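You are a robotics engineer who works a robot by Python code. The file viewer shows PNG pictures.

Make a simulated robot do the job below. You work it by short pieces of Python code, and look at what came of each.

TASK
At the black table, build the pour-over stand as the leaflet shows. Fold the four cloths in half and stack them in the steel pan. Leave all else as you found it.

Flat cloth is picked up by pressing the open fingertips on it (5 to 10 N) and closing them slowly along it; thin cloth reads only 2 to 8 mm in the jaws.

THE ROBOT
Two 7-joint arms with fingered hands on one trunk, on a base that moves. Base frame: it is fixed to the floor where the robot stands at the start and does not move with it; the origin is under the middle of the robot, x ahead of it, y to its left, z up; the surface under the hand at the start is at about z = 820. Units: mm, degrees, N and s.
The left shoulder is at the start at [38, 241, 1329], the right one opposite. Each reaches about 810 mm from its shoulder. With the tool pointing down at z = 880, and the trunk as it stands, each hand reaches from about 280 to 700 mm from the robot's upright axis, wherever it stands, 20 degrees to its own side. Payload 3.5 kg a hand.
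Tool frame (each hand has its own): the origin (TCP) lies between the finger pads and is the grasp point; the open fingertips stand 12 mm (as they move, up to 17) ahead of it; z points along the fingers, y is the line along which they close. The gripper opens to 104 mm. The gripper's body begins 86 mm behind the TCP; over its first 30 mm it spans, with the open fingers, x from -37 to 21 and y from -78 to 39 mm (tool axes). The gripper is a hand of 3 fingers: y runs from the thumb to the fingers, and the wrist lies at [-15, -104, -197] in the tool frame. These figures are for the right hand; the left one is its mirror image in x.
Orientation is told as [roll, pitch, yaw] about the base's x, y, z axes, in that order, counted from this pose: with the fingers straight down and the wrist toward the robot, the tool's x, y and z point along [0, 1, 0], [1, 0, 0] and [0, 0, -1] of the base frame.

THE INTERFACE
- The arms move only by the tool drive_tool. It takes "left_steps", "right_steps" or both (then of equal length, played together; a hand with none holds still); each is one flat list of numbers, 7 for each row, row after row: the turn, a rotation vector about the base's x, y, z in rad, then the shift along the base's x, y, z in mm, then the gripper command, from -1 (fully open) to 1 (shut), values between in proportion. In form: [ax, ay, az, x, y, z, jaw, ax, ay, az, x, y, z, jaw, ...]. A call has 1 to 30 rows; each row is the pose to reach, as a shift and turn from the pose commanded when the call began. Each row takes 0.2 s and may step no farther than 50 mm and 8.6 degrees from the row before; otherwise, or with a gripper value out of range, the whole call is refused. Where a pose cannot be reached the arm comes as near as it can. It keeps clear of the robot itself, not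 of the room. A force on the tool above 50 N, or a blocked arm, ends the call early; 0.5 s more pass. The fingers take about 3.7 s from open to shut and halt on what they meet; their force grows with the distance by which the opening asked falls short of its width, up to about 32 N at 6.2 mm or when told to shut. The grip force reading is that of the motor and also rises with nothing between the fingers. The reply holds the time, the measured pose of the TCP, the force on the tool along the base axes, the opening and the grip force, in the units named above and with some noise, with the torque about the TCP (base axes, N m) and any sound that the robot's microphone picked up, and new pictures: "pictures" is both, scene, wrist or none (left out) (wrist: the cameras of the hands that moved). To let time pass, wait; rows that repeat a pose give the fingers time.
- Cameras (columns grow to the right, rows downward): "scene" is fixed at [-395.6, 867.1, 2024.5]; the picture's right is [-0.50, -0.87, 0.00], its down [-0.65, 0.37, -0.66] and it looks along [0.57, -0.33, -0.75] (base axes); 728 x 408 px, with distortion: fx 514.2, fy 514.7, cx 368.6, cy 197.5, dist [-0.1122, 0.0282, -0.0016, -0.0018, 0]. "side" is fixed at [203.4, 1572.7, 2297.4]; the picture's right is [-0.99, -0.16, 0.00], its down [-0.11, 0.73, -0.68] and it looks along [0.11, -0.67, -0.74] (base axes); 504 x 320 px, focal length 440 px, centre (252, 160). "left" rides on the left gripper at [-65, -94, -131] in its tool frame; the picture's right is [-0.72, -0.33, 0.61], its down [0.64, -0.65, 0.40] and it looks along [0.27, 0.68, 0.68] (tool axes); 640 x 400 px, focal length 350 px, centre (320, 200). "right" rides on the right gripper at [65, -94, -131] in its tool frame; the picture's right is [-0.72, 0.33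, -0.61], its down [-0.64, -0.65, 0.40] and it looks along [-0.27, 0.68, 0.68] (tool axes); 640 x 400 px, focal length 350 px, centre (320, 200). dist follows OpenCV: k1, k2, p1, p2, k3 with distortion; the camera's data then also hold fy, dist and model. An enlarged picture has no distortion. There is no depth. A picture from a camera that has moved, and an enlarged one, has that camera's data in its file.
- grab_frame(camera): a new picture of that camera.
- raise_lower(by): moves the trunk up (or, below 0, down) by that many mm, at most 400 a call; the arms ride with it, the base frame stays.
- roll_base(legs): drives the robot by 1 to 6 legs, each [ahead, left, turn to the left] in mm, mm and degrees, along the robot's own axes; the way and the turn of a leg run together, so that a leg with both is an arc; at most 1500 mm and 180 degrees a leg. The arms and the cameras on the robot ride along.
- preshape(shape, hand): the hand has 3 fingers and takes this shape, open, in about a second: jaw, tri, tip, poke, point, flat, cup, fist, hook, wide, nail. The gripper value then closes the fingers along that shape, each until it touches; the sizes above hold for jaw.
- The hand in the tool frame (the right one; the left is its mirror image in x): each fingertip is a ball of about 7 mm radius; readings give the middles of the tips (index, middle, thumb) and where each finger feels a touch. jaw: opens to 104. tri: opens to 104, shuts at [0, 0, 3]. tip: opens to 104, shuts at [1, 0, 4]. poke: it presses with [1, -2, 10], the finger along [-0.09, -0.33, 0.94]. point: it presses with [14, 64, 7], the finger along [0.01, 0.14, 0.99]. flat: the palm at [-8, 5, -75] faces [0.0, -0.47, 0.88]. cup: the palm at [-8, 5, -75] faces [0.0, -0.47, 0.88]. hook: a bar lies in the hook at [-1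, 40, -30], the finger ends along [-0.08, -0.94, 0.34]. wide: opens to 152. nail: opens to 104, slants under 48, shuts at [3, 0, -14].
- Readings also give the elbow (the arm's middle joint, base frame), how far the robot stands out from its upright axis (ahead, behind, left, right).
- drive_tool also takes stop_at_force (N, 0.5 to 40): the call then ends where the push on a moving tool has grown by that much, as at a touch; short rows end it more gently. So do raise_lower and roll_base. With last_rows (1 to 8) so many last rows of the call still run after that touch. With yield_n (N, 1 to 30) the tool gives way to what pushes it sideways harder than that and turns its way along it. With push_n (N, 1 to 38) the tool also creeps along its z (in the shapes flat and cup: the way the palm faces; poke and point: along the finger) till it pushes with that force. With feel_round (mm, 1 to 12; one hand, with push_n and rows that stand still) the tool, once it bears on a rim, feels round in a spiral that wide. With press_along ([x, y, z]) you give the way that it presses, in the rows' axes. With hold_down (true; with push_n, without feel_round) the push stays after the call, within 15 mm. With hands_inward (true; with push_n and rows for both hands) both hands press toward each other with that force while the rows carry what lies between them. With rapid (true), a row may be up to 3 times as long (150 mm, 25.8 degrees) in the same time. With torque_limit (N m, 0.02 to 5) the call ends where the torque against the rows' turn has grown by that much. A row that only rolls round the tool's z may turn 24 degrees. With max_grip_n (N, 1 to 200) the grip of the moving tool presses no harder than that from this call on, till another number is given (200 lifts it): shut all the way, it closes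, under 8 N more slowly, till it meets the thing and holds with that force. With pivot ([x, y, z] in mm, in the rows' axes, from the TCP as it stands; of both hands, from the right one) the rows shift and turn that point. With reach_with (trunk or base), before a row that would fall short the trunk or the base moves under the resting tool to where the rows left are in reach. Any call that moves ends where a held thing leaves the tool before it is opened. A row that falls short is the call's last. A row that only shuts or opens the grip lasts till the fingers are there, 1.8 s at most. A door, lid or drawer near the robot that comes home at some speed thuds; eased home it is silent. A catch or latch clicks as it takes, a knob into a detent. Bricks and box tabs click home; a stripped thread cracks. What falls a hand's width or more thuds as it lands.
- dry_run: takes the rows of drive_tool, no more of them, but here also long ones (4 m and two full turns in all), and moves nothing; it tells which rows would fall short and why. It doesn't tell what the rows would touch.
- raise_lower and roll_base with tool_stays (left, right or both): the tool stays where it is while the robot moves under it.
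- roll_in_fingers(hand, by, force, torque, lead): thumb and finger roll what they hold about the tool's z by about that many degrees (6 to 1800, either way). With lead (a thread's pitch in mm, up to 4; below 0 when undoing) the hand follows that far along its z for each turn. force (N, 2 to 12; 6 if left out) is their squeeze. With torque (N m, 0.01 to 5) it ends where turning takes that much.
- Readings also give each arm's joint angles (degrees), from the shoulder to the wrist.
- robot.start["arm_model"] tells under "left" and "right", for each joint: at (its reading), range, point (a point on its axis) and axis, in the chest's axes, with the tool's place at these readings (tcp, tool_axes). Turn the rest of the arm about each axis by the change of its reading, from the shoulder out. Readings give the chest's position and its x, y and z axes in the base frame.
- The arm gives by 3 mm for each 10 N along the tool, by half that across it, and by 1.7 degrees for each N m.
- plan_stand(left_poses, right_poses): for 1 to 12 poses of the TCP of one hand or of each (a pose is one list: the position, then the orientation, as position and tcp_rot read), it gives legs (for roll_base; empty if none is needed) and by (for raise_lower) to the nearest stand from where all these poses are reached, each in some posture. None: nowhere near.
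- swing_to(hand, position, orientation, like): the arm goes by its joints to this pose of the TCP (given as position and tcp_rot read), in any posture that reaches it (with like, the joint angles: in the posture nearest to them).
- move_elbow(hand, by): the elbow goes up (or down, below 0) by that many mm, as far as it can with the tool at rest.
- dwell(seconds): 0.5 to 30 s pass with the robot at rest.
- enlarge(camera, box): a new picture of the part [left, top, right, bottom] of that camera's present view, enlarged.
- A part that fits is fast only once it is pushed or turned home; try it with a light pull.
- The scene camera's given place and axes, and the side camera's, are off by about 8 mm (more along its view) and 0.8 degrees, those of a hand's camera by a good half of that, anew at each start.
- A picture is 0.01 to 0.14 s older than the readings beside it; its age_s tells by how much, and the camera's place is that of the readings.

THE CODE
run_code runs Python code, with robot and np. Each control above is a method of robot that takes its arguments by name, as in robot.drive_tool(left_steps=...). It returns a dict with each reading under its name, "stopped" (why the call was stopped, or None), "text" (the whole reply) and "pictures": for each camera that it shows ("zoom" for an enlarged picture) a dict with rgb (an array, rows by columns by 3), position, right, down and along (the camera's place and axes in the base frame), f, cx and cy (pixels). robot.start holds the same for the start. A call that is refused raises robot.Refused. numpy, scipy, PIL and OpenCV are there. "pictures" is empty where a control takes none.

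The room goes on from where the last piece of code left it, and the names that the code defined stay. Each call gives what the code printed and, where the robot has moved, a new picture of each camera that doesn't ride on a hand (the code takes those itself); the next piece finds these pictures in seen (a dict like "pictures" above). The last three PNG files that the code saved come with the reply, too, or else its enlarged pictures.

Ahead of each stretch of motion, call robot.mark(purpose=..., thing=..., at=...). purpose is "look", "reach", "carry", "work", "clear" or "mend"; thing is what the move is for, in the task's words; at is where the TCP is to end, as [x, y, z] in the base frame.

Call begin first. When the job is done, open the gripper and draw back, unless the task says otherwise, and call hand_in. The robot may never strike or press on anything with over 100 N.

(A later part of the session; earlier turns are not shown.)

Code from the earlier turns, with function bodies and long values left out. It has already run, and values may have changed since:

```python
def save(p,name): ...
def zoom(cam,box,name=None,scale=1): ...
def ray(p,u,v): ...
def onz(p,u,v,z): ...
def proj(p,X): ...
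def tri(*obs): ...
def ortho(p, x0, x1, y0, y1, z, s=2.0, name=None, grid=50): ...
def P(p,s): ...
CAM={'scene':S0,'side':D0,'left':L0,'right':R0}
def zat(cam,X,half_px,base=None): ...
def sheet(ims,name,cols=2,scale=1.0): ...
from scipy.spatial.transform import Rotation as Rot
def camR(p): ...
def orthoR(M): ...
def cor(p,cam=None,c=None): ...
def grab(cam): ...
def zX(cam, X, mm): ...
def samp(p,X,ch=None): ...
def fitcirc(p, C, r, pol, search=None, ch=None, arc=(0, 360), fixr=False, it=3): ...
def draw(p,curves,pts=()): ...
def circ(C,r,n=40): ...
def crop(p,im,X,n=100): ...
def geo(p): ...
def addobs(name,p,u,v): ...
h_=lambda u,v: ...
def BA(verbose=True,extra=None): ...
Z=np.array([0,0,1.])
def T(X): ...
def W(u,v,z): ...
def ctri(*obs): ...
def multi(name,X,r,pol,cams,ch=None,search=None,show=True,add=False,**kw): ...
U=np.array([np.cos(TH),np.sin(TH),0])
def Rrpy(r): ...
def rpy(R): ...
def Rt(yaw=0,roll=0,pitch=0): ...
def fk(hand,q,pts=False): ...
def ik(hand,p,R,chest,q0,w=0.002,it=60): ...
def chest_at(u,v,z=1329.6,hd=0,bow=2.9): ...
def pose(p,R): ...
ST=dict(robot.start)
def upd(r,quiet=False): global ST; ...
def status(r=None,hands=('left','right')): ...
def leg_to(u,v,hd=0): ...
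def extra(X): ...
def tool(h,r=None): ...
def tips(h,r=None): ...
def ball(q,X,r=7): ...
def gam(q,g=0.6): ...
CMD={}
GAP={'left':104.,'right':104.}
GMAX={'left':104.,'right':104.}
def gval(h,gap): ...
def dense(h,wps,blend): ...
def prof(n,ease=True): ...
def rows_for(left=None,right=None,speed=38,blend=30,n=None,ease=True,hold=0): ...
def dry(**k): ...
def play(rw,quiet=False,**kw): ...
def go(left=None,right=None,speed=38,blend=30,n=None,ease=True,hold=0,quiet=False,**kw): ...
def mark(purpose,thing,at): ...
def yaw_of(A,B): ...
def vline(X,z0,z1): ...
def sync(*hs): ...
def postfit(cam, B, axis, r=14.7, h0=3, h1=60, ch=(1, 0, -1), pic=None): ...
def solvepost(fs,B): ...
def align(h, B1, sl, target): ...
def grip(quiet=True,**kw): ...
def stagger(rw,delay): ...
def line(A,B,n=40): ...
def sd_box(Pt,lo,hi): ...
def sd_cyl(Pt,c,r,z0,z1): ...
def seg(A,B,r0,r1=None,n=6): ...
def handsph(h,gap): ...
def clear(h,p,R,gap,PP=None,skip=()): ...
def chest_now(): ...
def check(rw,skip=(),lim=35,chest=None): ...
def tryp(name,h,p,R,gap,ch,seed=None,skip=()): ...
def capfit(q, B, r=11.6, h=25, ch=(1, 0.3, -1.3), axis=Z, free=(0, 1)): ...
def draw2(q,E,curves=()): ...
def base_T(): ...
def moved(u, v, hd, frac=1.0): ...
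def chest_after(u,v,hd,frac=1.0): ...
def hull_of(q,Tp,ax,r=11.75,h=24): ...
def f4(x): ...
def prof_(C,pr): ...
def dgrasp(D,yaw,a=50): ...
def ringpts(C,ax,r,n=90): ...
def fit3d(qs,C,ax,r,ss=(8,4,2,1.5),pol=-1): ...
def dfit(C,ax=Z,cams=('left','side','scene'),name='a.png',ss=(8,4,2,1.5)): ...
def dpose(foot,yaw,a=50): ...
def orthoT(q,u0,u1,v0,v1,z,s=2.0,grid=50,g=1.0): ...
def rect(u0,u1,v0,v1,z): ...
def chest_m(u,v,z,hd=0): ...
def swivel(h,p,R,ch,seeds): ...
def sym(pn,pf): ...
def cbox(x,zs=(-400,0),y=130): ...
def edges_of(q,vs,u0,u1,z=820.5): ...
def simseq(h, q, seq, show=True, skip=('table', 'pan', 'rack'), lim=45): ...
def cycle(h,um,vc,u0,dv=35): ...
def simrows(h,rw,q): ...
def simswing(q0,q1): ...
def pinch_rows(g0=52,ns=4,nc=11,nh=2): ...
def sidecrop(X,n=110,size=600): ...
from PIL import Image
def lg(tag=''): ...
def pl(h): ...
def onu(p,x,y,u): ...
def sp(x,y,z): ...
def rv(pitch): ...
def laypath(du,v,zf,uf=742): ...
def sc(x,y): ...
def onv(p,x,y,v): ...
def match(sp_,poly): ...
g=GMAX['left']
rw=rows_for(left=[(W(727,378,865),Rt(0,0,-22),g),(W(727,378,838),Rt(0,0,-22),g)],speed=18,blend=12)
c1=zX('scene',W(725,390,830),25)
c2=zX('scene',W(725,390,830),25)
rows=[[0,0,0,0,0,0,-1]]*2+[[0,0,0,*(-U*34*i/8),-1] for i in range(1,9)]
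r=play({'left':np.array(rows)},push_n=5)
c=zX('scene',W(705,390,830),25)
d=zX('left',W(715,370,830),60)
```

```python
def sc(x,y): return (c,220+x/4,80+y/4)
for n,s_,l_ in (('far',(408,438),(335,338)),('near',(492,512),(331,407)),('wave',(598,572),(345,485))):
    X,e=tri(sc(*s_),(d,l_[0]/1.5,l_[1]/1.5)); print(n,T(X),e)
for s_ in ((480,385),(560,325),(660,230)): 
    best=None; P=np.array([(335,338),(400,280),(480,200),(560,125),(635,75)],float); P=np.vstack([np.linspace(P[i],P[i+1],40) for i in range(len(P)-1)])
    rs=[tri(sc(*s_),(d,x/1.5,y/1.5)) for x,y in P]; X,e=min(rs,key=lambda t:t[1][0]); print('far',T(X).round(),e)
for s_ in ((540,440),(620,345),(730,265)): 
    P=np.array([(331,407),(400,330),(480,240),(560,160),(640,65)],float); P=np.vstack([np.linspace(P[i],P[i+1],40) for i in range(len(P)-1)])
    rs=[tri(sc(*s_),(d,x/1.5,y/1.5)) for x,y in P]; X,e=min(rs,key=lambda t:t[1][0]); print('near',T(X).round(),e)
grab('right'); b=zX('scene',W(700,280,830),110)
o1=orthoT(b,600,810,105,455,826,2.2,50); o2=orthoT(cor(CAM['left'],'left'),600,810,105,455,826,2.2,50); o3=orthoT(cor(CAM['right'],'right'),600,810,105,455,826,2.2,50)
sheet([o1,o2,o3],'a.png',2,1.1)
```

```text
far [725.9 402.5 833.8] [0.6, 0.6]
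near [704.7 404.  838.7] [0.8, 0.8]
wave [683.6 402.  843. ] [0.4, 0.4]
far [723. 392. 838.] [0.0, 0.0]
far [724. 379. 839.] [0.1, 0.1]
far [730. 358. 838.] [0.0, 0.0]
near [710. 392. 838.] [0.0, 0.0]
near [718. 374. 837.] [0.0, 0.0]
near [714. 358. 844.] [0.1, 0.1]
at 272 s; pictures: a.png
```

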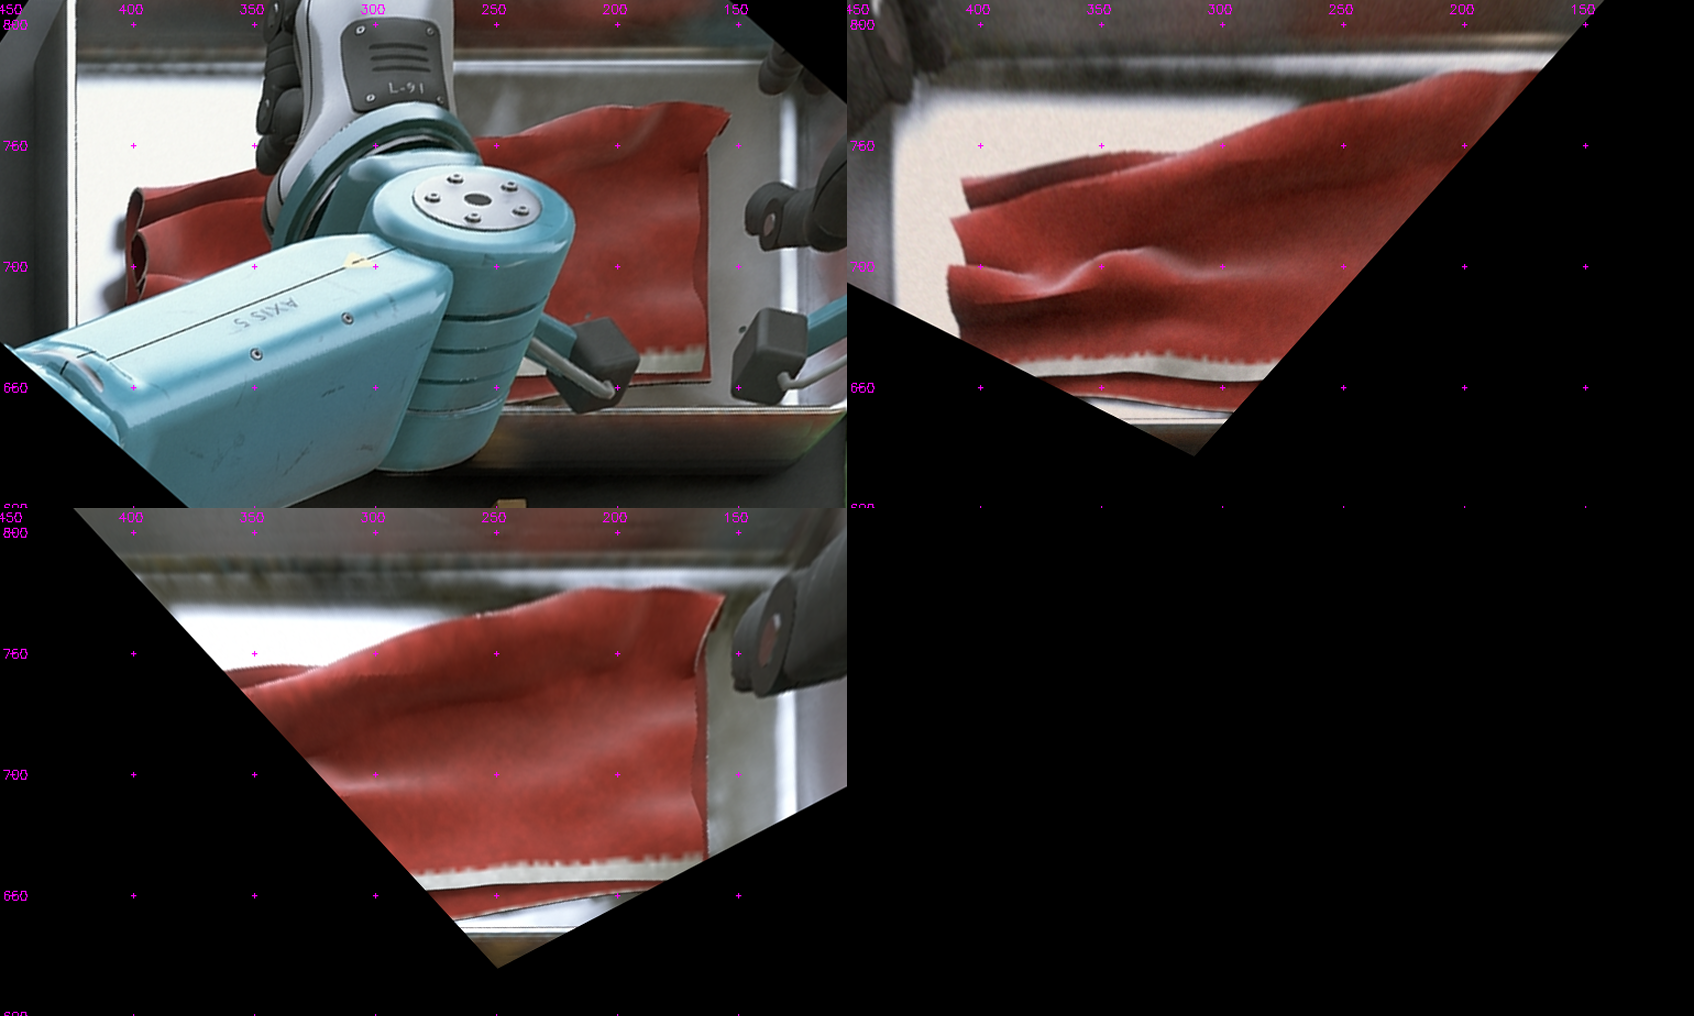

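```python
from scipy.optimize import brentq
def tipsJ(g):  # left hand, jaw: thumb, middle in tool frame
    return np.array([0,-(g/2+7.8),2.2+1.2*g/90]), np.array([11,g/2+6,4.4])
def spread_pose(th,g,roll=-25,dz=1.0):
    t_,m_=tipsJ(g)
    pit=brentq(lambda p:(Rt(0,roll,p)@(m_-t_))[2]-dz,-30,20); R=Rt(0,roll,pit)
    p=W(*th)-R@t_
    return p,R,pit,T(p+R@m_)
q=np.array(ST['left_joint angles'])
for th,g in (((664,385,860),42),((664,385,831),42),((664,385,831),66),((664,385,831),90)):
    p,R,pit,m=spread_pose(th,g); q,ep,er,PP=ik('left',p,R,chest_now(),q)
    print(T(p).round(1),round(pit,1),m.round(1),round(ep),{n:round(x) for n,x in clear('left',p,R,g,PP).items() if x<50},T(PP[3]).round(),q.round())
```

```text
[692.2 386.2 866.1] -7.3 [720.1 394.3 861. ] 0 {'shelf': 22, 'table': 32, 'pan': 19} [ 362.  636. 1137.] [ 71.  24. -94.  64.  40. -23.  78.]
[692.2 386.2 837.1] -7.3 [720.1 394.3 832. ] 0 {'table': 3, 'pan': -1, 'rack': 46} [ 359.  622. 1122.] [ 68.  22. -95.  57.  39. -18.  77.]
[704.4 386.3 837.3] -4.9 [744.  394.4 832. ] 0 {'shelf': 36, 'table': 3, 'pan': -1} [ 373.  601. 1140.] [  73.   17. -105.   50.   59.  -14.   68.]
[716.5 386.4 837.4] -3.6 [767.9 394.5 832. ] 0 {'shelf': 26, 'wall': 40, 'table': 3, 'pan': -1} [ 380.  579. 1144.] [  75.   13. -111.   41.   86.  -12.   46.]
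at 272 s; pictures: none, as the robot has not moved
```

```python
def spread_pose(th,g,roll=-25,dz=1.0,yaw=0):
    t_,m_=tipsJ(g); i_=np.array([-6.3,g/2+6.3,3.8])
    def low(R): return min((R@(m_-t_))[2],(R@(i_-t_))[2])
    pit=brentq(lambda p:low(Rt(yaw,roll,p))-dz,-30,20); R=Rt(yaw,roll,pit)
    p=W(*th)-R@t_
    return p,R,pit,(T(p+R@i_).round(),T(p+R@m_).round())
for roll in (-15,0,10,20,30):
    q=np.array(ST['left_joint angles']); print('roll',roll)
    for th,g in (((664,388,853),42),((664,388,831),42),((664,388,831),90)):
        p,R,pit,m=spread_pose(th,g,roll); q,ep,er,PP=ik('left',p,R,chest_now(),q)
        print('  ',T(p).round(1),round(pit,1),m,round(ep),{n:round(x) for n,x in clear('left',p,R,g,PP,('table','pan')).items() if x<50},T(PP[3]).round(),q.round())
```

```text
roll -15
   [692.4 388.7 858.4] -5.6 (array([720., 382., 859.]), array([720., 398., 854.])) 0 {'shelf': 11, 'leaflet': 40} [ 367.  618. 1135.] [ 71.  21. -92.  63.  38. -34.  73.]
   [692.4 388.7 836.4] -5.6 (array([720., 382., 837.]), array([720., 398., 832.])) 0 {'shelf': 33, 'rack': 49} [ 365.  608. 1125.] [ 69.  19. -92.  58.  37. -31.  73.]
   [716.6 388.9 836.7] -2.7 (array([768., 382., 837.]), array([768., 398., 832.])) 0 {'shelf': 16, 'leaflet': 44, 'wall': 39} [ 377.  570. 1135.] [ 72.  12. -96.  42.  59. -27.  55.]
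roll 0
   [692.6 388.  857.1] -2.7 (array([720., 382., 855.]), array([720., 399., 854.])) 0 {'shelf': -6, 'leaflet': 23} [ 379.  576. 1141.] [ 73.  13. -92.  57.  37. -50.  66.]
   [692.6 388.  835.1] -2.7 (array([720., 382., 833.]), array([720., 399., 832.])) 0 {'shelf': 16, 'leaflet': 43} [ 375.  565. 1130.] [ 71.  11. -92.  52.  36. -46.  66.]
   [716.7 388.  835.4] -1.1 (array([768., 382., 833.]), array([768., 399., 832.])) 0 {'shelf': 4, 'leaflet': 33, 'wall': 39} [ 378.  524. 1134.] [ 71.   3. -91.  34.  46. -41.  53.]
roll 10
   [692.6 387.5 857.3] -3.2 (array([720., 382., 854.]), array([720., 399., 856.])) 0 {'shelf': -4, 'leaflet': 24} [ 381.  545. 1141.] [ 73.   7. -94.  52.  33. -57.  64.]
   [692.6 387.5 835.3] -3.2 (array([720., 382., 832.]), array([720., 399., 834.])) 0 {'shelf': 17, 'leaflet': 45} [ 377.  533. 1131.] [ 71.   5. -94.  47.  32. -54.  64.]
   [716.7 387.4 835.6] -1.4 (array([768., 382., 832.]), array([768., 399., 834.])) 0 {'shelf': 5, 'leaflet': 34, 'wall': 39} [ 372.  477. 1136.] [ 71.  -6. -91.  22.  41. -45.  50.]
roll 20
   [692.5 387.1 857.7] -4.2 (array([720., 382., 854.]), array([719., 399., 859.])) 0 {'shelf': 5, 'leaflet': 33} [ 379.  508. 1140.] [ 73.  -0. -96.  44.  29. -63.  63.]
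   [692.5 387.1 835.7] -4.2 (array([720., 382., 832.]), array([719., 399., 837.])) 0 {'shelf': 26, 'rack': 50, 'dripL': 47} [ 372.  493. 1129.] [ 71.  -3. -97.  37.  28. -58.  62.]
   [716.7 386.8 836. ] -1.9 (array([768., 382., 832.]), array([768., 399., 837.])) 10 {'shelf': 16, 'leaflet': 43, 'wall': 39, 'dripL': 41} [ 353.  423. 1133.] [  71.  -17. -110.    6.   53.  -45.   48.]
roll 30
   [692.5 386.6 858. ] -5.1 (array([720., 383., 854.]), array([719., 398., 862.])) 0 {'shelf': 18, 'leaflet': 46, 'dripL': 46} [ 367.  456. 1135.] [ 71. -10. -99.  30.  26. -64.  58.]
   [692.5 386.6 836. ] -5.1 (array([720., 383., 832.]), array([719., 398., 840.])) 1 {'shelf': 40, 'rack': 47, 'dripR': 48, 'dripL': 30} [ 345.  416. 1126.] [ 68. -18. -99.  11.  26. -55.  55.]
   [716.6 386.3 836.2] -2.5 (array([768., 383., 832.]), array([768., 398., 840.])) 25 {'shelf': 30, 'wall': 39, 'dripR': 50, 'dripL': 35} [ 344.  409. 1129.] [  69.  -20. -106.    5.   38.  -51.   50.]
at 272 s; pictures: none, as the robot has not moved
```

```python
mark('work','red cloth',W(692,386,836))
r=robot.preshape(shape='jaw',hand='left'); upd(r,True); sync('left'); GAP['left']=104
p1,R1,pit,m=spread_pose((664,385,830),42,-20,1.2); print(T(p1),pit,m)
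rw=rows_for(left=[(W(692,386,872),Rt(0,-20,-13),42)],n=11); rw['left'][:,6]=gval('left',42)
check(rw,lim=40); play(rw,quiet=True); pl('left')
rw=rows_for(left=[(p1+10*Z,R1,42),(p1,R1,42)],speed=9,blend=3); check(rw,lim=40); play(rw); pl('left')
grab('scene'); grab('left'); c=zX('scene',W(705,390,830),25); d=zX('left',W(700,385,830),60)
sheet([c['rgb'][80:330,220:560]],'a.png',1,3); sheet([gam(d,0.8)],'b.png',1,1.5)
```

```text
cmd offset left [-0.6  0.2  1.1]
[692.3 385.9 835.9] -6.655904228614177 (array([720., 379., 838.]), array([720., 395., 831.]))
check left 11 rows, ik err 0 {'shelf': (28, 7), 'table': (35, 10), 'pan': (21, 8)} elbow [ 353.8  640.7 1124.4] q [ 67.  25. -89.  69.  21. -30.  86.]
left gap 43.2 gf 0.1 tips [[-5.3, 28.1, 4.6], [10.4, 28.3, 3.7], [0.8, -28.7, 3.9]] world [[720.2674553572198, 379.82225921809555, 874.7354839715239], [721.4673013107363, 394.8774497566476, 870.3489582921594], [665.2614279982932, 385.6953013073907, 860.4601790428576]] F [0.7 1.  1.2] tq [  13.7  170.6 -150. ]
check left 7 rows, ik err 0 {'shelf': (29, 0), 'table': (2, 6), 'pan': (-2, 6)} elbow [ 363.1  614.6 1124.9] q [ 69.  20. -95.  58.  37. -25.  77.]
  lag left [ 0.4 -0.5  4.6]
t=277.7 stopped: None base [-11.1, 304.0, 11.2] chest [20.1, 307.6, 1258.5]
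  left T [692.8 385.4 840.5] rpy [-20.3  -6.7   0. ] F [-0.4  3.1 10.9] gap 42.5 gf 0.1 elb [ 364.7  615.5 1129. ] q [ 70.  20. -96.  58.  38. -24.  78.]
  ! left joints allow a turn about the tool's z of: [40.0, -60.0]
left gap 42.5 gf 0.1 tips [[-5.3, 28.1, 4.6], [10.4, 28.3, 3.7], [-1.4, -28.3, 3.3]] world [[720.9495823066887, 378.86275285108286, 841.319823829559], [721.6852273022728, 393.89985121090564, 836.7718023523132], [664.950367450365, 382.97153604311455, 834.606714553213]] F [-0.4  3.1 10.9] tq [ -74.6  443.2 -230. ]
at 278 s; pictures: scene, side, a.png, b.png
```

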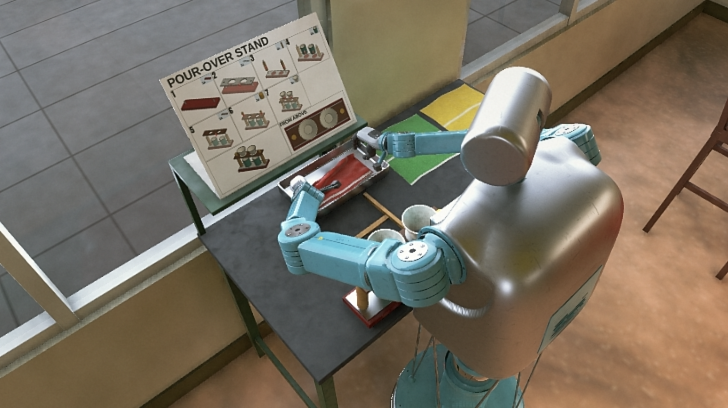

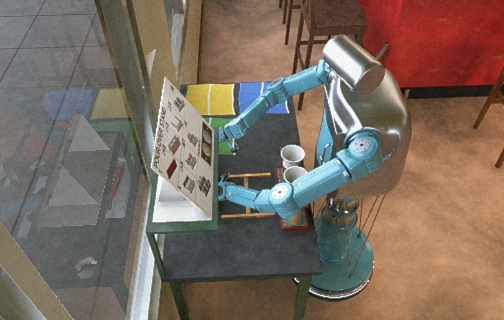

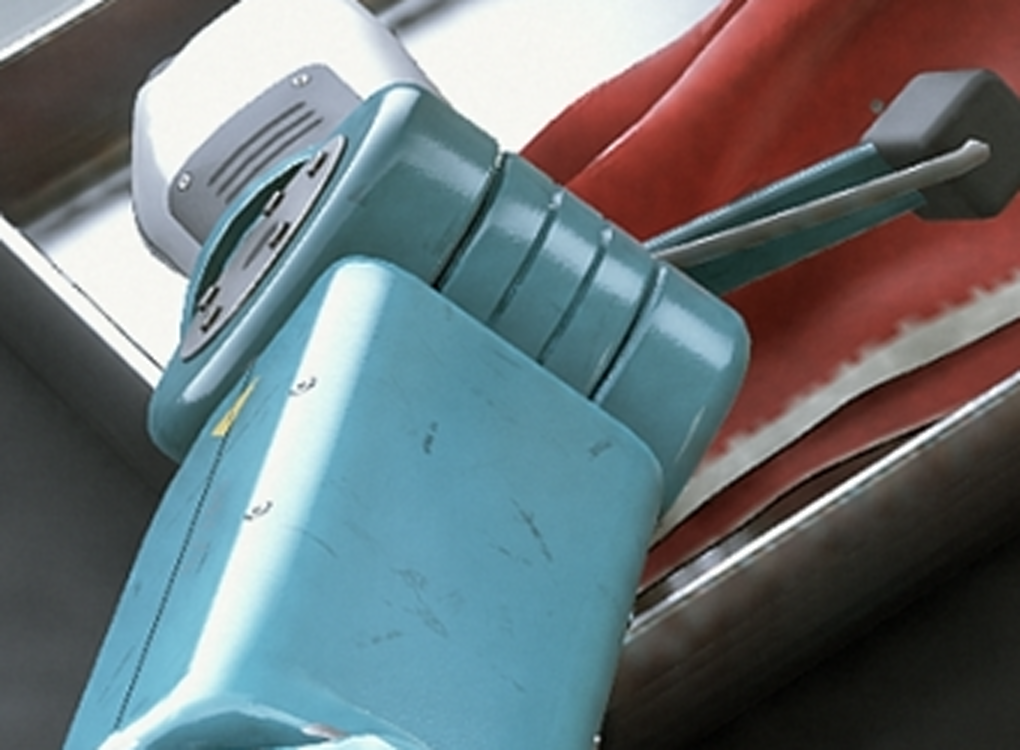

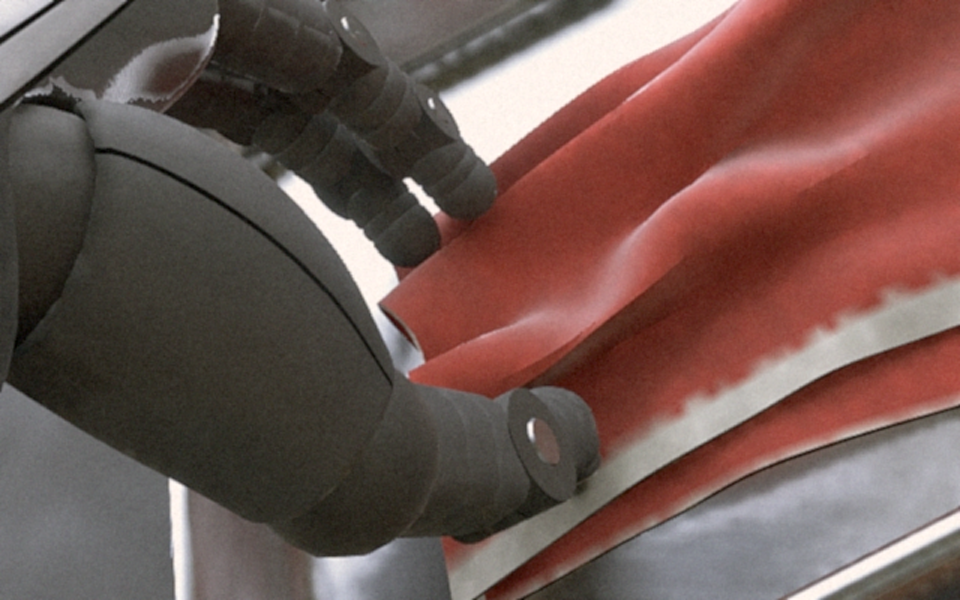

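```python
def tipsJ(g):
    t=(g-43)/45; return np.array([0.8,-28.7,3.9])+t*np.array([-1.4,-23.3,-0.9]), np.array([10.4,28.3,3.7])+t*np.array([0,21.8,-0.1])
def rowto(h,p,R,g): 
    p0,R0=CMD[h]; return [*Rot.from_matrix(R@R0.T).as_rotvec(),*(p-p0),gval(h,g)]
th=(664.5,384.5,833)
rows=[]
for dz in (0,-1.5,-3,-3):
    p,R,pit,m=spread_pose(th,43,-20,dz); rows.append(rowto('left',p,R,42))
print(pit,m); check({'left':np.array(rows)},lim=40)
play({'left':np.array(rows)}); pl('left')
grab('left'); d0=zX('left',W(710,385,830),60)
rows=[]
for g in np.linspace(43,83,9)[1:]:
    p,R,pit,m=spread_pose(th,g,-20,-3); rows.append(rowto('left',p,R,g-1))
rows.append(rows[-1]); print(pit,m); check({'left':np.array(rows)},lim=40)
play({'left':np.array(rows)}); pl('left')
grab('scene'); grab('left'); d=zX('left',W(715,385,830),60)
sheet([gam(d0,0.8),gam(d,0.8)],'b.png',2,1.4)
```

```text
-0.09594586010395983 (array([721., 378., 836.]), array([722., 394., 830.]))
check left 4 rows, ik err 0 {'shelf': (21, 3), 'table': (2, 3), 'pan': (-2, 2)} elbow [ 375.8  596.5 1144.7] q [  74.   16. -103.   51.   63.  -24.   62.]
  lag left [ 2.1 -0.7  3.4]
t=279.0 stopped: None base [-11.1, 304.0, 11.2] chest [20.4, 307.5, 1258.4]
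  left T [695.3 384.4 840.4] rpy [-20.2  -0.8  -0.1] F [0.7 1.8 6.9] gap 42.5 gf 0.1 elb [ 376.4  597.8 1144. ] q [  74.   17. -102.   52.   61.  -24.   63.]
  ! left joints allow a turn about the tool's z of: [0.0, -50.0]
left gap 42.5 gf 0.1 tips [[-5.3, 28.1, 4.6], [10.7, 26.0, 3.4], [-0.4, -29.7, 2.6]] world [[723.4228399620407, 377.798631991225, 838.3055922390938], [721.4113923736501, 393.2324123376945, 833.8781208596164], [665.6352101655627, 383.18871079978317, 837.6835850504349]] F [0.7 1.8 6.9] tq [-158.8 -131.4 -190. ]
-0.701685905947463 (array([762., 379., 836.]), array([762., 395., 830.]))
check left 9 rows, ik err 0 {'shelf': (17, 8), 'table': (2, 8), 'pan': (-2, 8)} elbow [ 377.5  570.4 1137.8] q [  73.   12. -100.   39.   75.  -23.   46.]
  lag left [ 2.6 -0.7  3.1]
t=281.4 stopped: None base [-11.1, 304.0, 11.2] chest [20.4, 307.6, 1258.4]
  left T [716.5 385.3 839.5] rpy [-20.   -1.5   0. ] F [0.3 2.  6.8] gap 83.2 gf 0.1 elb [ 378.2  571.  1138. ] q [ 73.  12. -99.  40.  74. -23.  47.]
  ! left joints allow a turn about the tool's z of: [0.0, -40.0]
left gap 83.2 gf 0.1 tips [[-6.0, 48.4, 3.9], [11.1, 51.8, 4.2], [-0.4, -49.3, 3.5]] world [[764.9083739003206, 378.3046547206865, 839.1548365622722], [768.4676853365521, 394.27079249312783, 833.1154867022844], [667.2821509803725, 383.7037414544178, 835.0584404844683]] F [0.3 2.  6.8] tq [ -84.3 -217.7 -160. ]
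at 281 s; pictures: scene, side, b.png
```

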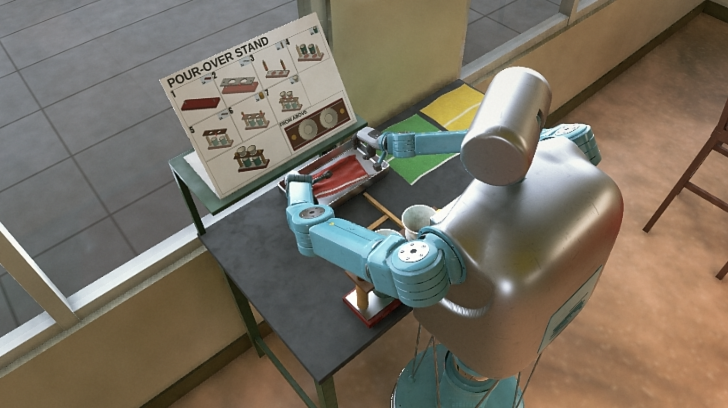

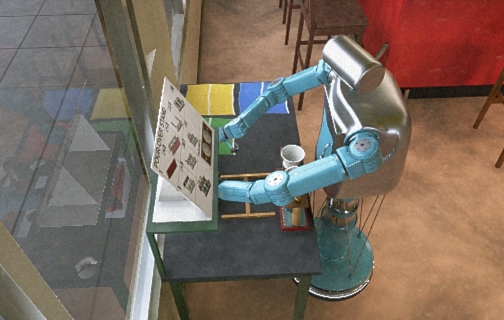

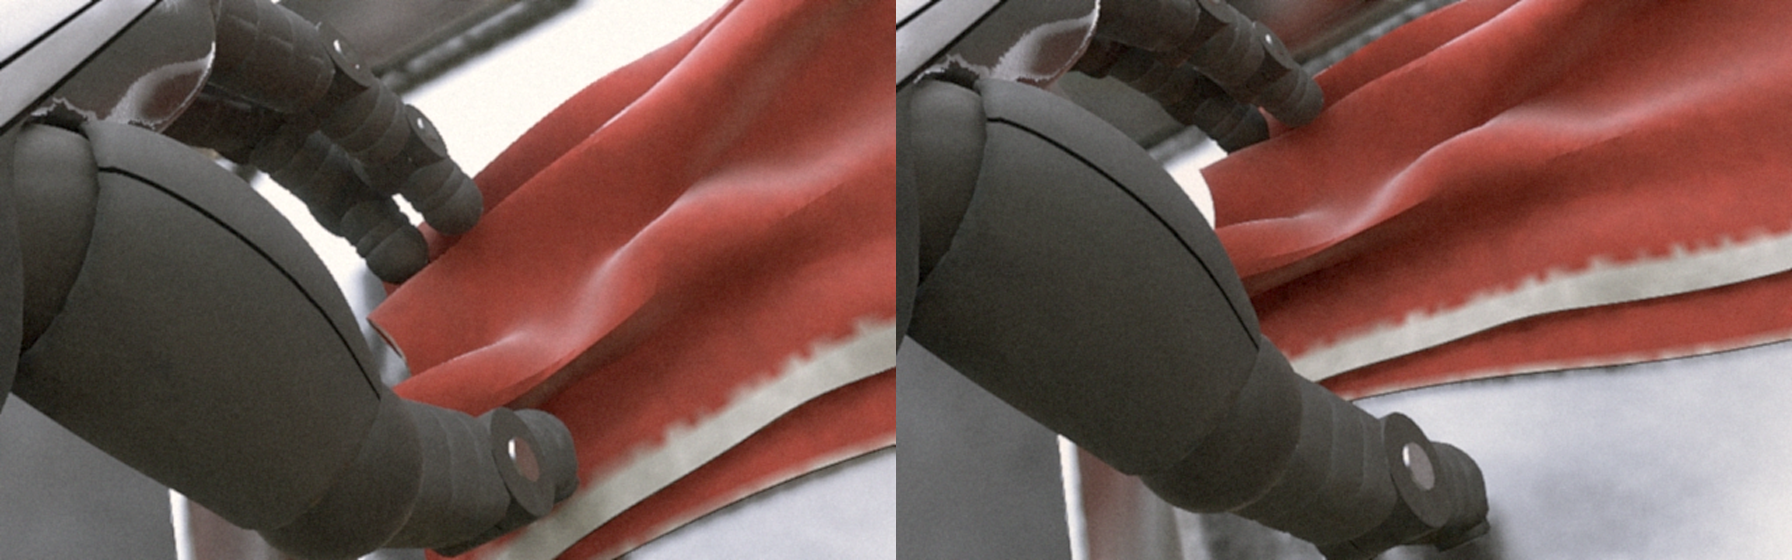

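```python
mark('mend','red cloth',W(692,385,841))
o=orthoT(d,640,800,300,440,826,4,25)
def thumb_pose(th,g,roll,pit):
    R=Rt(0,roll,pit); return W(*th)-R@tipsJ(g)[0],R
pa,Ra=thumb_pose((668,384,846),83,-20,-5); pb,Rb=thumb_pose((712,384,846),43,-20,-16); pc,Rc=thumb_pose((712,384,834),43,-20,-16)
rw=rows_for(left=[(pa,Ra,82)],n=2)['left']
rows=list(rw)
for t in np.linspace(0,1,9)[1:]:
    g=83-40*t; p,R=thumb_pose((668+44*t,384,846),g,-20,-5-11*t); rows.append(rowto('left',p,R,g-1))
rows=np.array(rows); check({'left':rows},lim=40)
print(robot.dry_run(left_steps=rows.ravel().tolist())['text'][:300])
Image.fromarray(o).save('a.png')
```

```text
check left 10 rows, ik err 0 {'shelf': (12, 1), 'table': (11, 0), 'pan': (8, 0)} elbow [ 365.6  589.  1118.7] q [ 68.  15. -90.  47.  25. -17.  80.]
every row is in reach
left fingertips at the last pose, as now bent (base frame): [[696.0, 524.0, 868.0], [698.0, 540.0, 864.0], [603.0, 511.0, 840.0]]
at 281 s; pictures: scene, side, a.png
```

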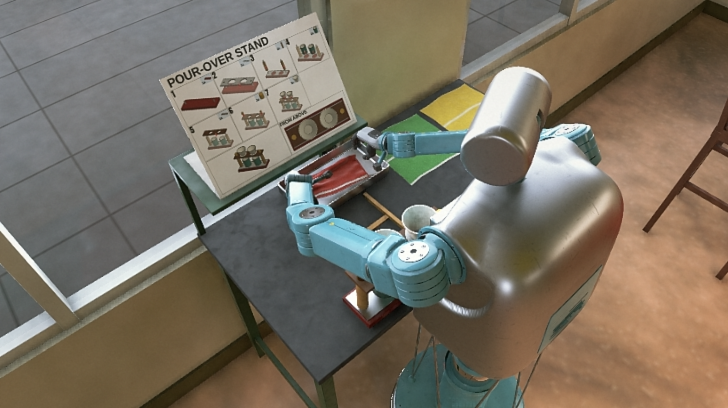

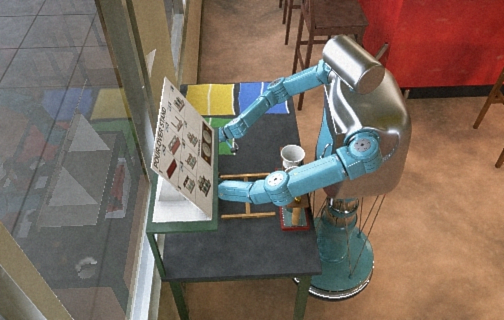

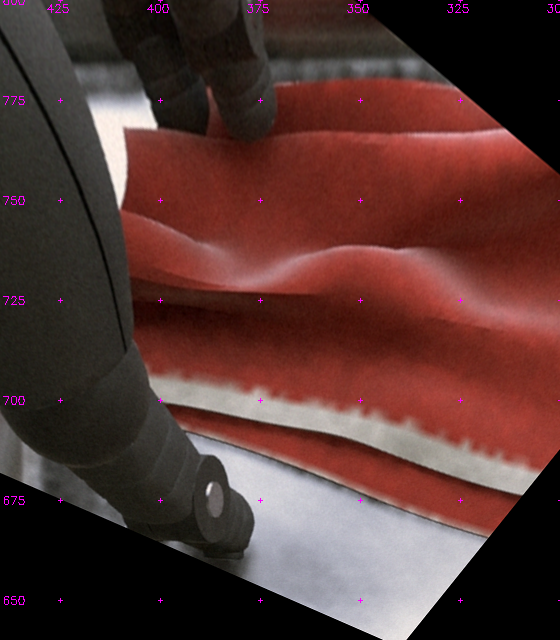

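```python
def tpath(keys):
    rows=[]
    for a_,b_,n in keys:
        for t in np.linspace(0,1,n+1)[1:]:
            x=np.array(a_,float)+(np.array(b_,float)-a_)*t
            p,R=thumb_pose(x[:3],x[3],x[4],x[5]); rows.append(rowto('left',p,R,x[3]-1))
    return np.array(rows)
K0=(666,384,835,83,-20,-1.5); K1=(668,384,844,83,-20,-6); K2=(707,384,846,43,-8,-17); K3=(707,384,832.5,43,-8,-17); K4=(664,384,832.5,43,-17,-10)
rows=tpath([(K0,K1,2),(K1,K2,9),(K2,K3,3)]); check({'left':rows},lim=40); play({'left':rows}); pl('left')
rows=tpath([(K3,K4,8)]); check({'left':rows},lim=40); play({'left':rows}); pl('left')
grab('left'); d=zX('left',W(700,385,830),60)
sheet([gam(d,0.8),orthoT(d,630,780,300,440,826,3,25)],'b.png',2,1.4)
```

```text
check left 14 rows, ik err 0 {'shelf': (15, 0), 'table': (5, 13), 'pan': (2, 13)} elbow [ 370.1  569.5 1121.6] q [ 69.  11. -96.  48.  15. -31.  88.]
t=284.7 stopped: None base [-11.1, 304.0, 11.2] chest [20.5, 307.7, 1259.1]
  left T [732.9 383.2 845.8] rpy [ -8.1 -17.    0. ] F [-0.2  0.6  6. ] gap 40.7 gf 0.0 elb [ 371.   570.4 1124. ] q [ 69.  12. -97.  48.  16. -30.  89.]
  ! left joints allow a turn about the tool's z of: [40.0, -40.0]
left gap 40.7 gf 0.0 tips [[-5.9, 28.5, 4.1], [10.6, 28.1, 3.7], [-0.3, -28.4, 2.7]] world [[761.0964185667156, 376.8014805831546, 851.0458524793133], [761.2778410032769, 393.19323142825283, 849.0843249797015], [706.5081360730104, 382.5428747910799, 834.9808032438874]] F [-0.2  0.6  6. ] tq [ 70.5 353.  -60. ]
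check left 8 rows, ik err 0 {'table': (5, 0), 'pan': (2, 7)} elbow [ 363.4  616.8 1128.4] q [ 70.  21. -97.  62.  26. -28.  87.]
t=287.0 stopped: None base [-11.1, 304.0, 11.2] chest [20.6, 307.6, 1258.7]
  left T [692.3 383.6 843.2] rpy [-17.1  -9.9   0.3] F [1.8 0.7 5.6] gap 40.3 gf 0.0 elb [ 365.8  616.3 1131. ] q [ 70.  20. -98.  62.  26. -28.  88.]
  ! left joints allow a turn about the tool's z of: [50.0, -70.0]
left gap 40.3 gf 0.0 tips [[-5.9, 28.5, 4.1], [10.6, 28.1, 3.7], [-0.3, -28.8, 4.2]] world [[720.7688488885528, 376.89021356975206, 845.9485858589287], [721.0600209892883, 392.7801568260162, 841.4770176641608], [664.5945186830421, 381.9191925948894, 834.3807858983927]] F [1.8 0.7 5.6] tq [   7.8  294.2 -120. ]
at 287 s; pictures: scene, side, b.png
```

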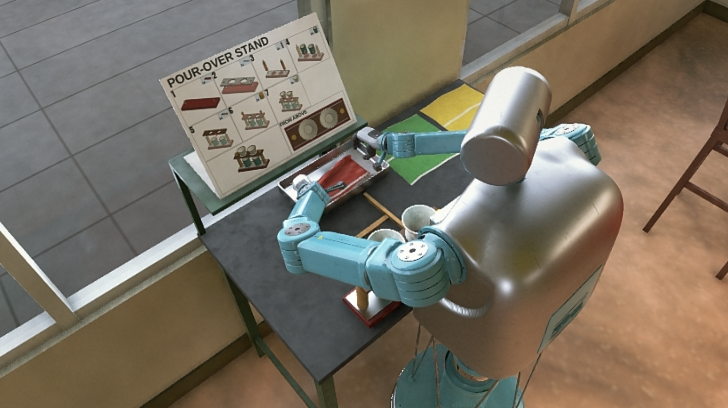

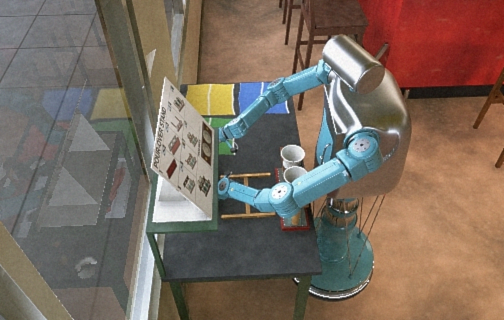

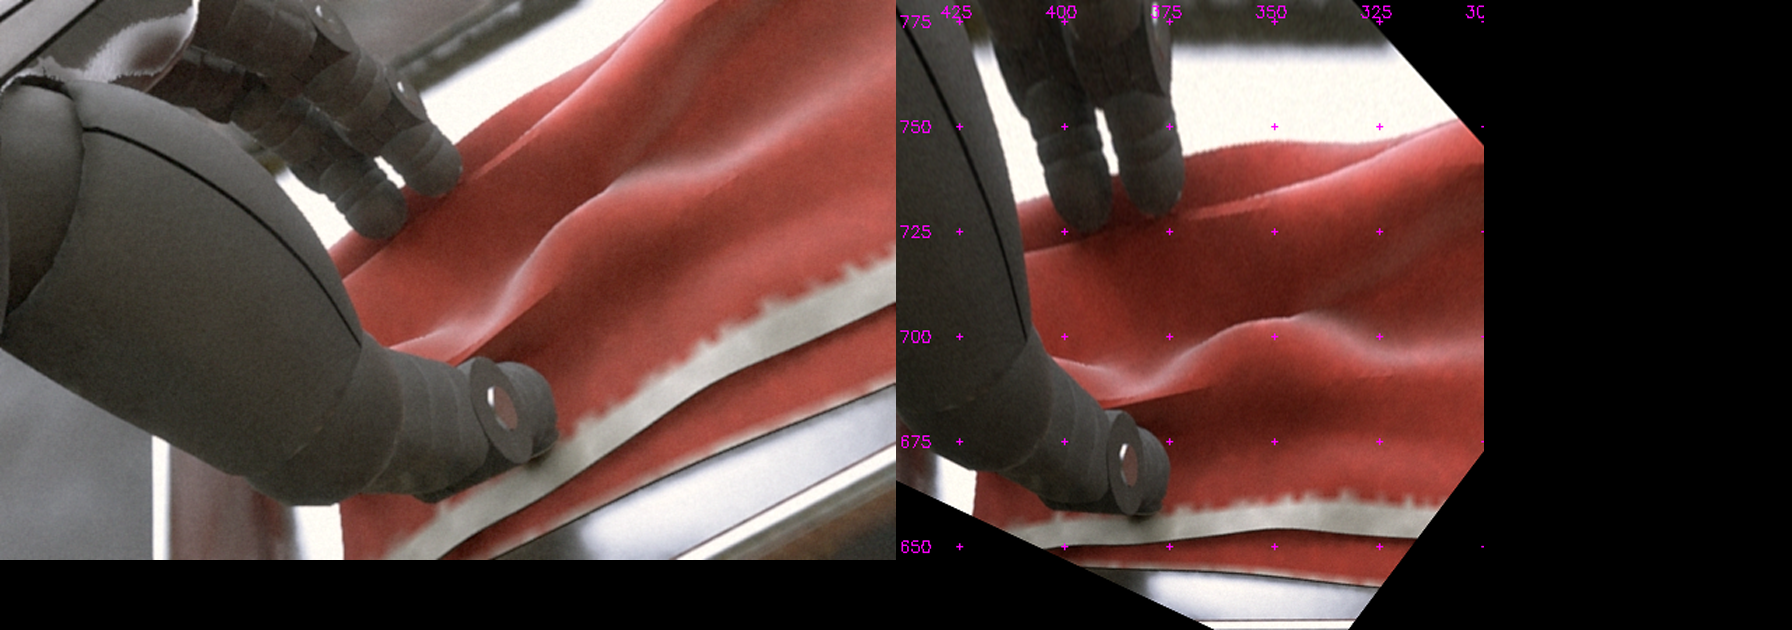

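```python
mark('work','red cloth',W(712,384,839))
th=(664,384,831)
p,R,pit,m=spread_pose(th,43,-18,0.6); print(pit,m)
K5=(664,384,831,43,-18,pit)
rows=tpath([(K4,K5,4)]); check({'left':rows},lim=40); play({'left':rows}); pl('left')
```

```text
-3.390965202183675 (array([720., 377., 837.]), array([721., 393., 832.]))
check left 4 rows, ik err 0 {'shelf': (28, 3), 'table': (3, 3), 'pan': (0, 3)} elbow [ 376.2  600.9 1147.1] q [  75.   17. -105.   55.   49.  -24.   76.]
  lag left [ 0.9 -0.6  2.7]
t=288.2 stopped: None base [-11.1, 304.0, 11.2] chest [20.6, 307.6, 1258.7]
  left T [693.4 383.9 839.3] rpy [-18.1  -3.5   0.1] F [1.2 2.  6.8] gap 42.1 gf 0.0 elb [ 376.2  601.9 1147. ] q [  75.   18. -104.   55.   48.  -25.   76.]
  ! left joints allow a turn about the tool's z of: [10.0, -60.0]
left gap 42.1 gf 0.0 tips [[-5.9, 28.5, 4.1], [10.6, 28.1, 3.7], [0.0, -30.0, 3.3]] world [[721.9457147127068, 377.04831946517254, 838.9796098184214], [721.8086048020701, 392.8558843833591, 834.2180877687272], [663.6101755193406, 382.8030975192129, 834.3376924809434]] F [1.2 2.  6.8] tq [-100.1  213.7 -140. ]
at 288 s; pictures: scene, side
```

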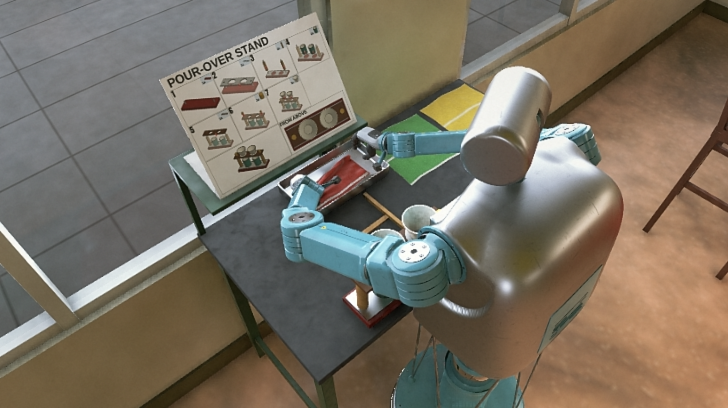

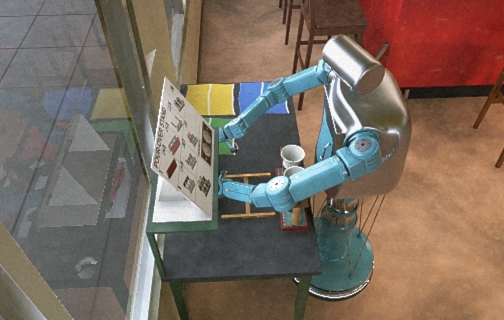

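```python
rows=[]
for g in np.linspace(43,83,9)[1:]:
    p,R,pit,m=spread_pose((664,384,830.5),g,-18,1.0); rows.append(rowto('left',p,R,g-1))
rows.append(rows[-1]); print(pit,m); check({'left':np.array(rows)},lim=40)
play({'left':np.array(rows)}); pl('left')
grab('left'); d=zX('left',W(710,385,830),65)
sheet([gam(d,0.8),orthoT(d,630,780,300,440,826,3,25)],'b.png',2,1.4)
```

```text
-2.8529922343909417 (array([761., 378., 836.]), array([761., 394., 832.]))
check left 9 rows, ik err 0 {'shelf': (19, 7), 'table': (2, 6), 'pan': (-1, 8)} elbow [ 380.4  573.5 1145.5] q [  75.   12. -107.   43.   66.  -21.   60.]
  lag left [-0.5 -1.   2.6]
t=290.6 stopped: None base [-11.1, 304.0, 11.2] chest [20.2, 307.5, 1258.7]
  left T [712.7 384.4 838.4] rpy [-18.   -2.5   0.2] F [-1.1  1.3  7. ] gap 84.6 gf 0.0 elb [ 380.8  573.5 1146. ] q [  75.   12. -106.   44.   66.  -22.   60.]
  ! left_touch: [-, [15.0, 50.6, 11.5], -] | left joints allow a turn about the tool's z of: [0.0, -40.0]
left gap 84.6 gf 0.0 tips [[-5.7, 47.1, 4.6], [11.2, 49.2, 4.4], [0.6, -52.7, 2.9]] world [[759.9298454941847, 377.7157095515549, 837.8434974756686], [762.1910126018272, 393.8583593685292, 832.9077118038778], [660.2170866840291, 383.8846695954108, 833.1605857270828]] F [-1.1  1.3  7. ] tq [ -98.1  325.5 -150. ]
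at 291 s; pictures: scene, side, b.png
```

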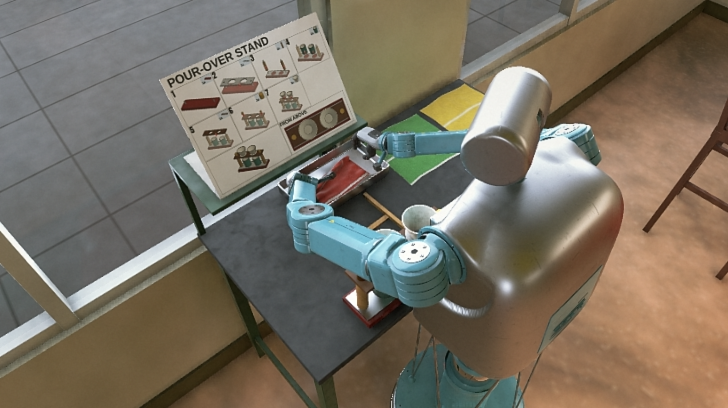

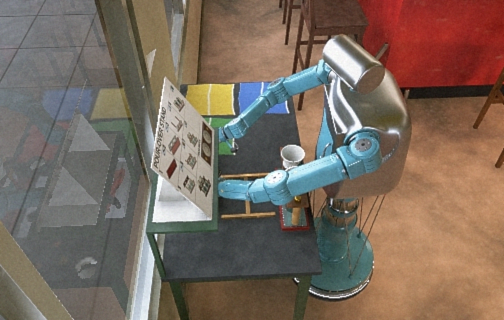

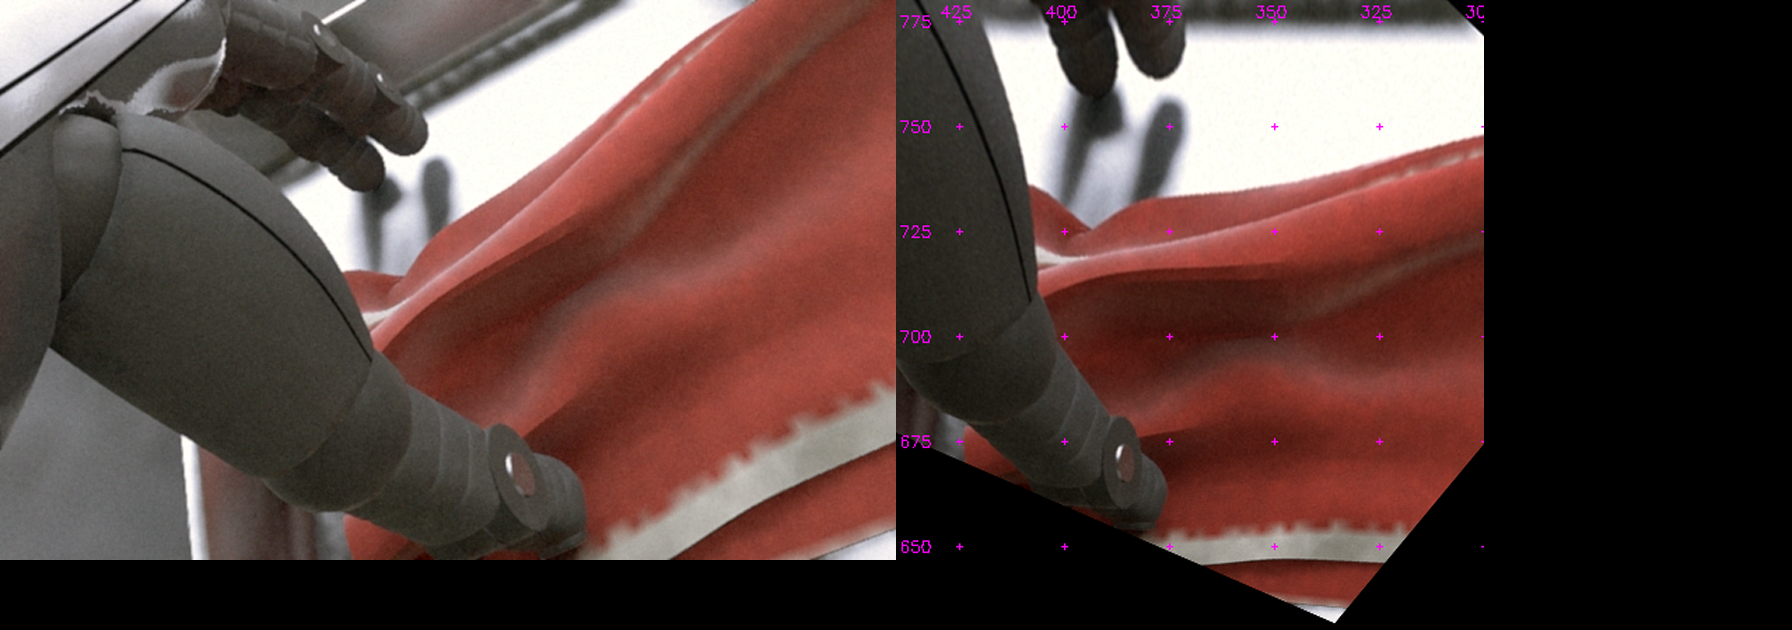

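```python
mark('work','red cloth',W(710,386,839))
_,_,pit0,_=spread_pose((660,386,831),41,-18,0.8)
K0=(664,384,830.5,83,-18,-2.85); K1=(661,384,839,83,-18,-6); K2=(660,387,839,41,-18,-11); K3=(660,387,830.8,41,-18,pit0)
rows=tpath([(K0,K1,2),(K1,K2,8),(K2,K2,1),(K2,K3,4)]); check({'left':rows},lim=40); play({'left':rows}); pl('left')
grab('left'); d0=zX('left',W(700,385,830),60)
sheet([gam(d0,0.8),orthoT(d0,630,780,300,440,826,3,25)],'b.png',2,1.4)
```

```text
check left 15 rows, ik err 0 {'shelf': (19, 0), 'table': (3, 14), 'pan': (0, 14)} elbow [ 373.9  608.4 1147.1] q [  75.   19. -105.   58.   45.  -25.   79.]
  lag left [ 1.  -0.1  2.4]
t=294.3 stopped: None base [-11.1, 304.0, 11.2] chest [20.4, 307.6, 1258.7]
  left T [688.3 387.3 839. ] rpy [-18.   -3.9   0.2] F [1.3 1.7 5.9] gap 40.7 gf 0.1 elb [ 377.4  607.8 1153. ] q [  76.   19. -108.   58.   45.  -24.   82.]
  ! left joints allow a turn about the tool's z of: [10.0, -60.0]
left gap 40.7 gf 0.1 tips [[-5.6, 27.1, 3.9], [10.4, 27.5, 3.4], [-1.1, -27.8, 3.0]] world [[715.5341752977857, 380.89483411300245, 838.8691710763333], [716.1835313809939, 396.26860720892995, 834.4379819050006], [660.7820946454552, 385.26160990734513, 834.6017440526296]] F [1.3 1.7 5.9] tq [-119.7  217.7 -170. ]
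at 294 s; pictures: scene, side, b.png
```

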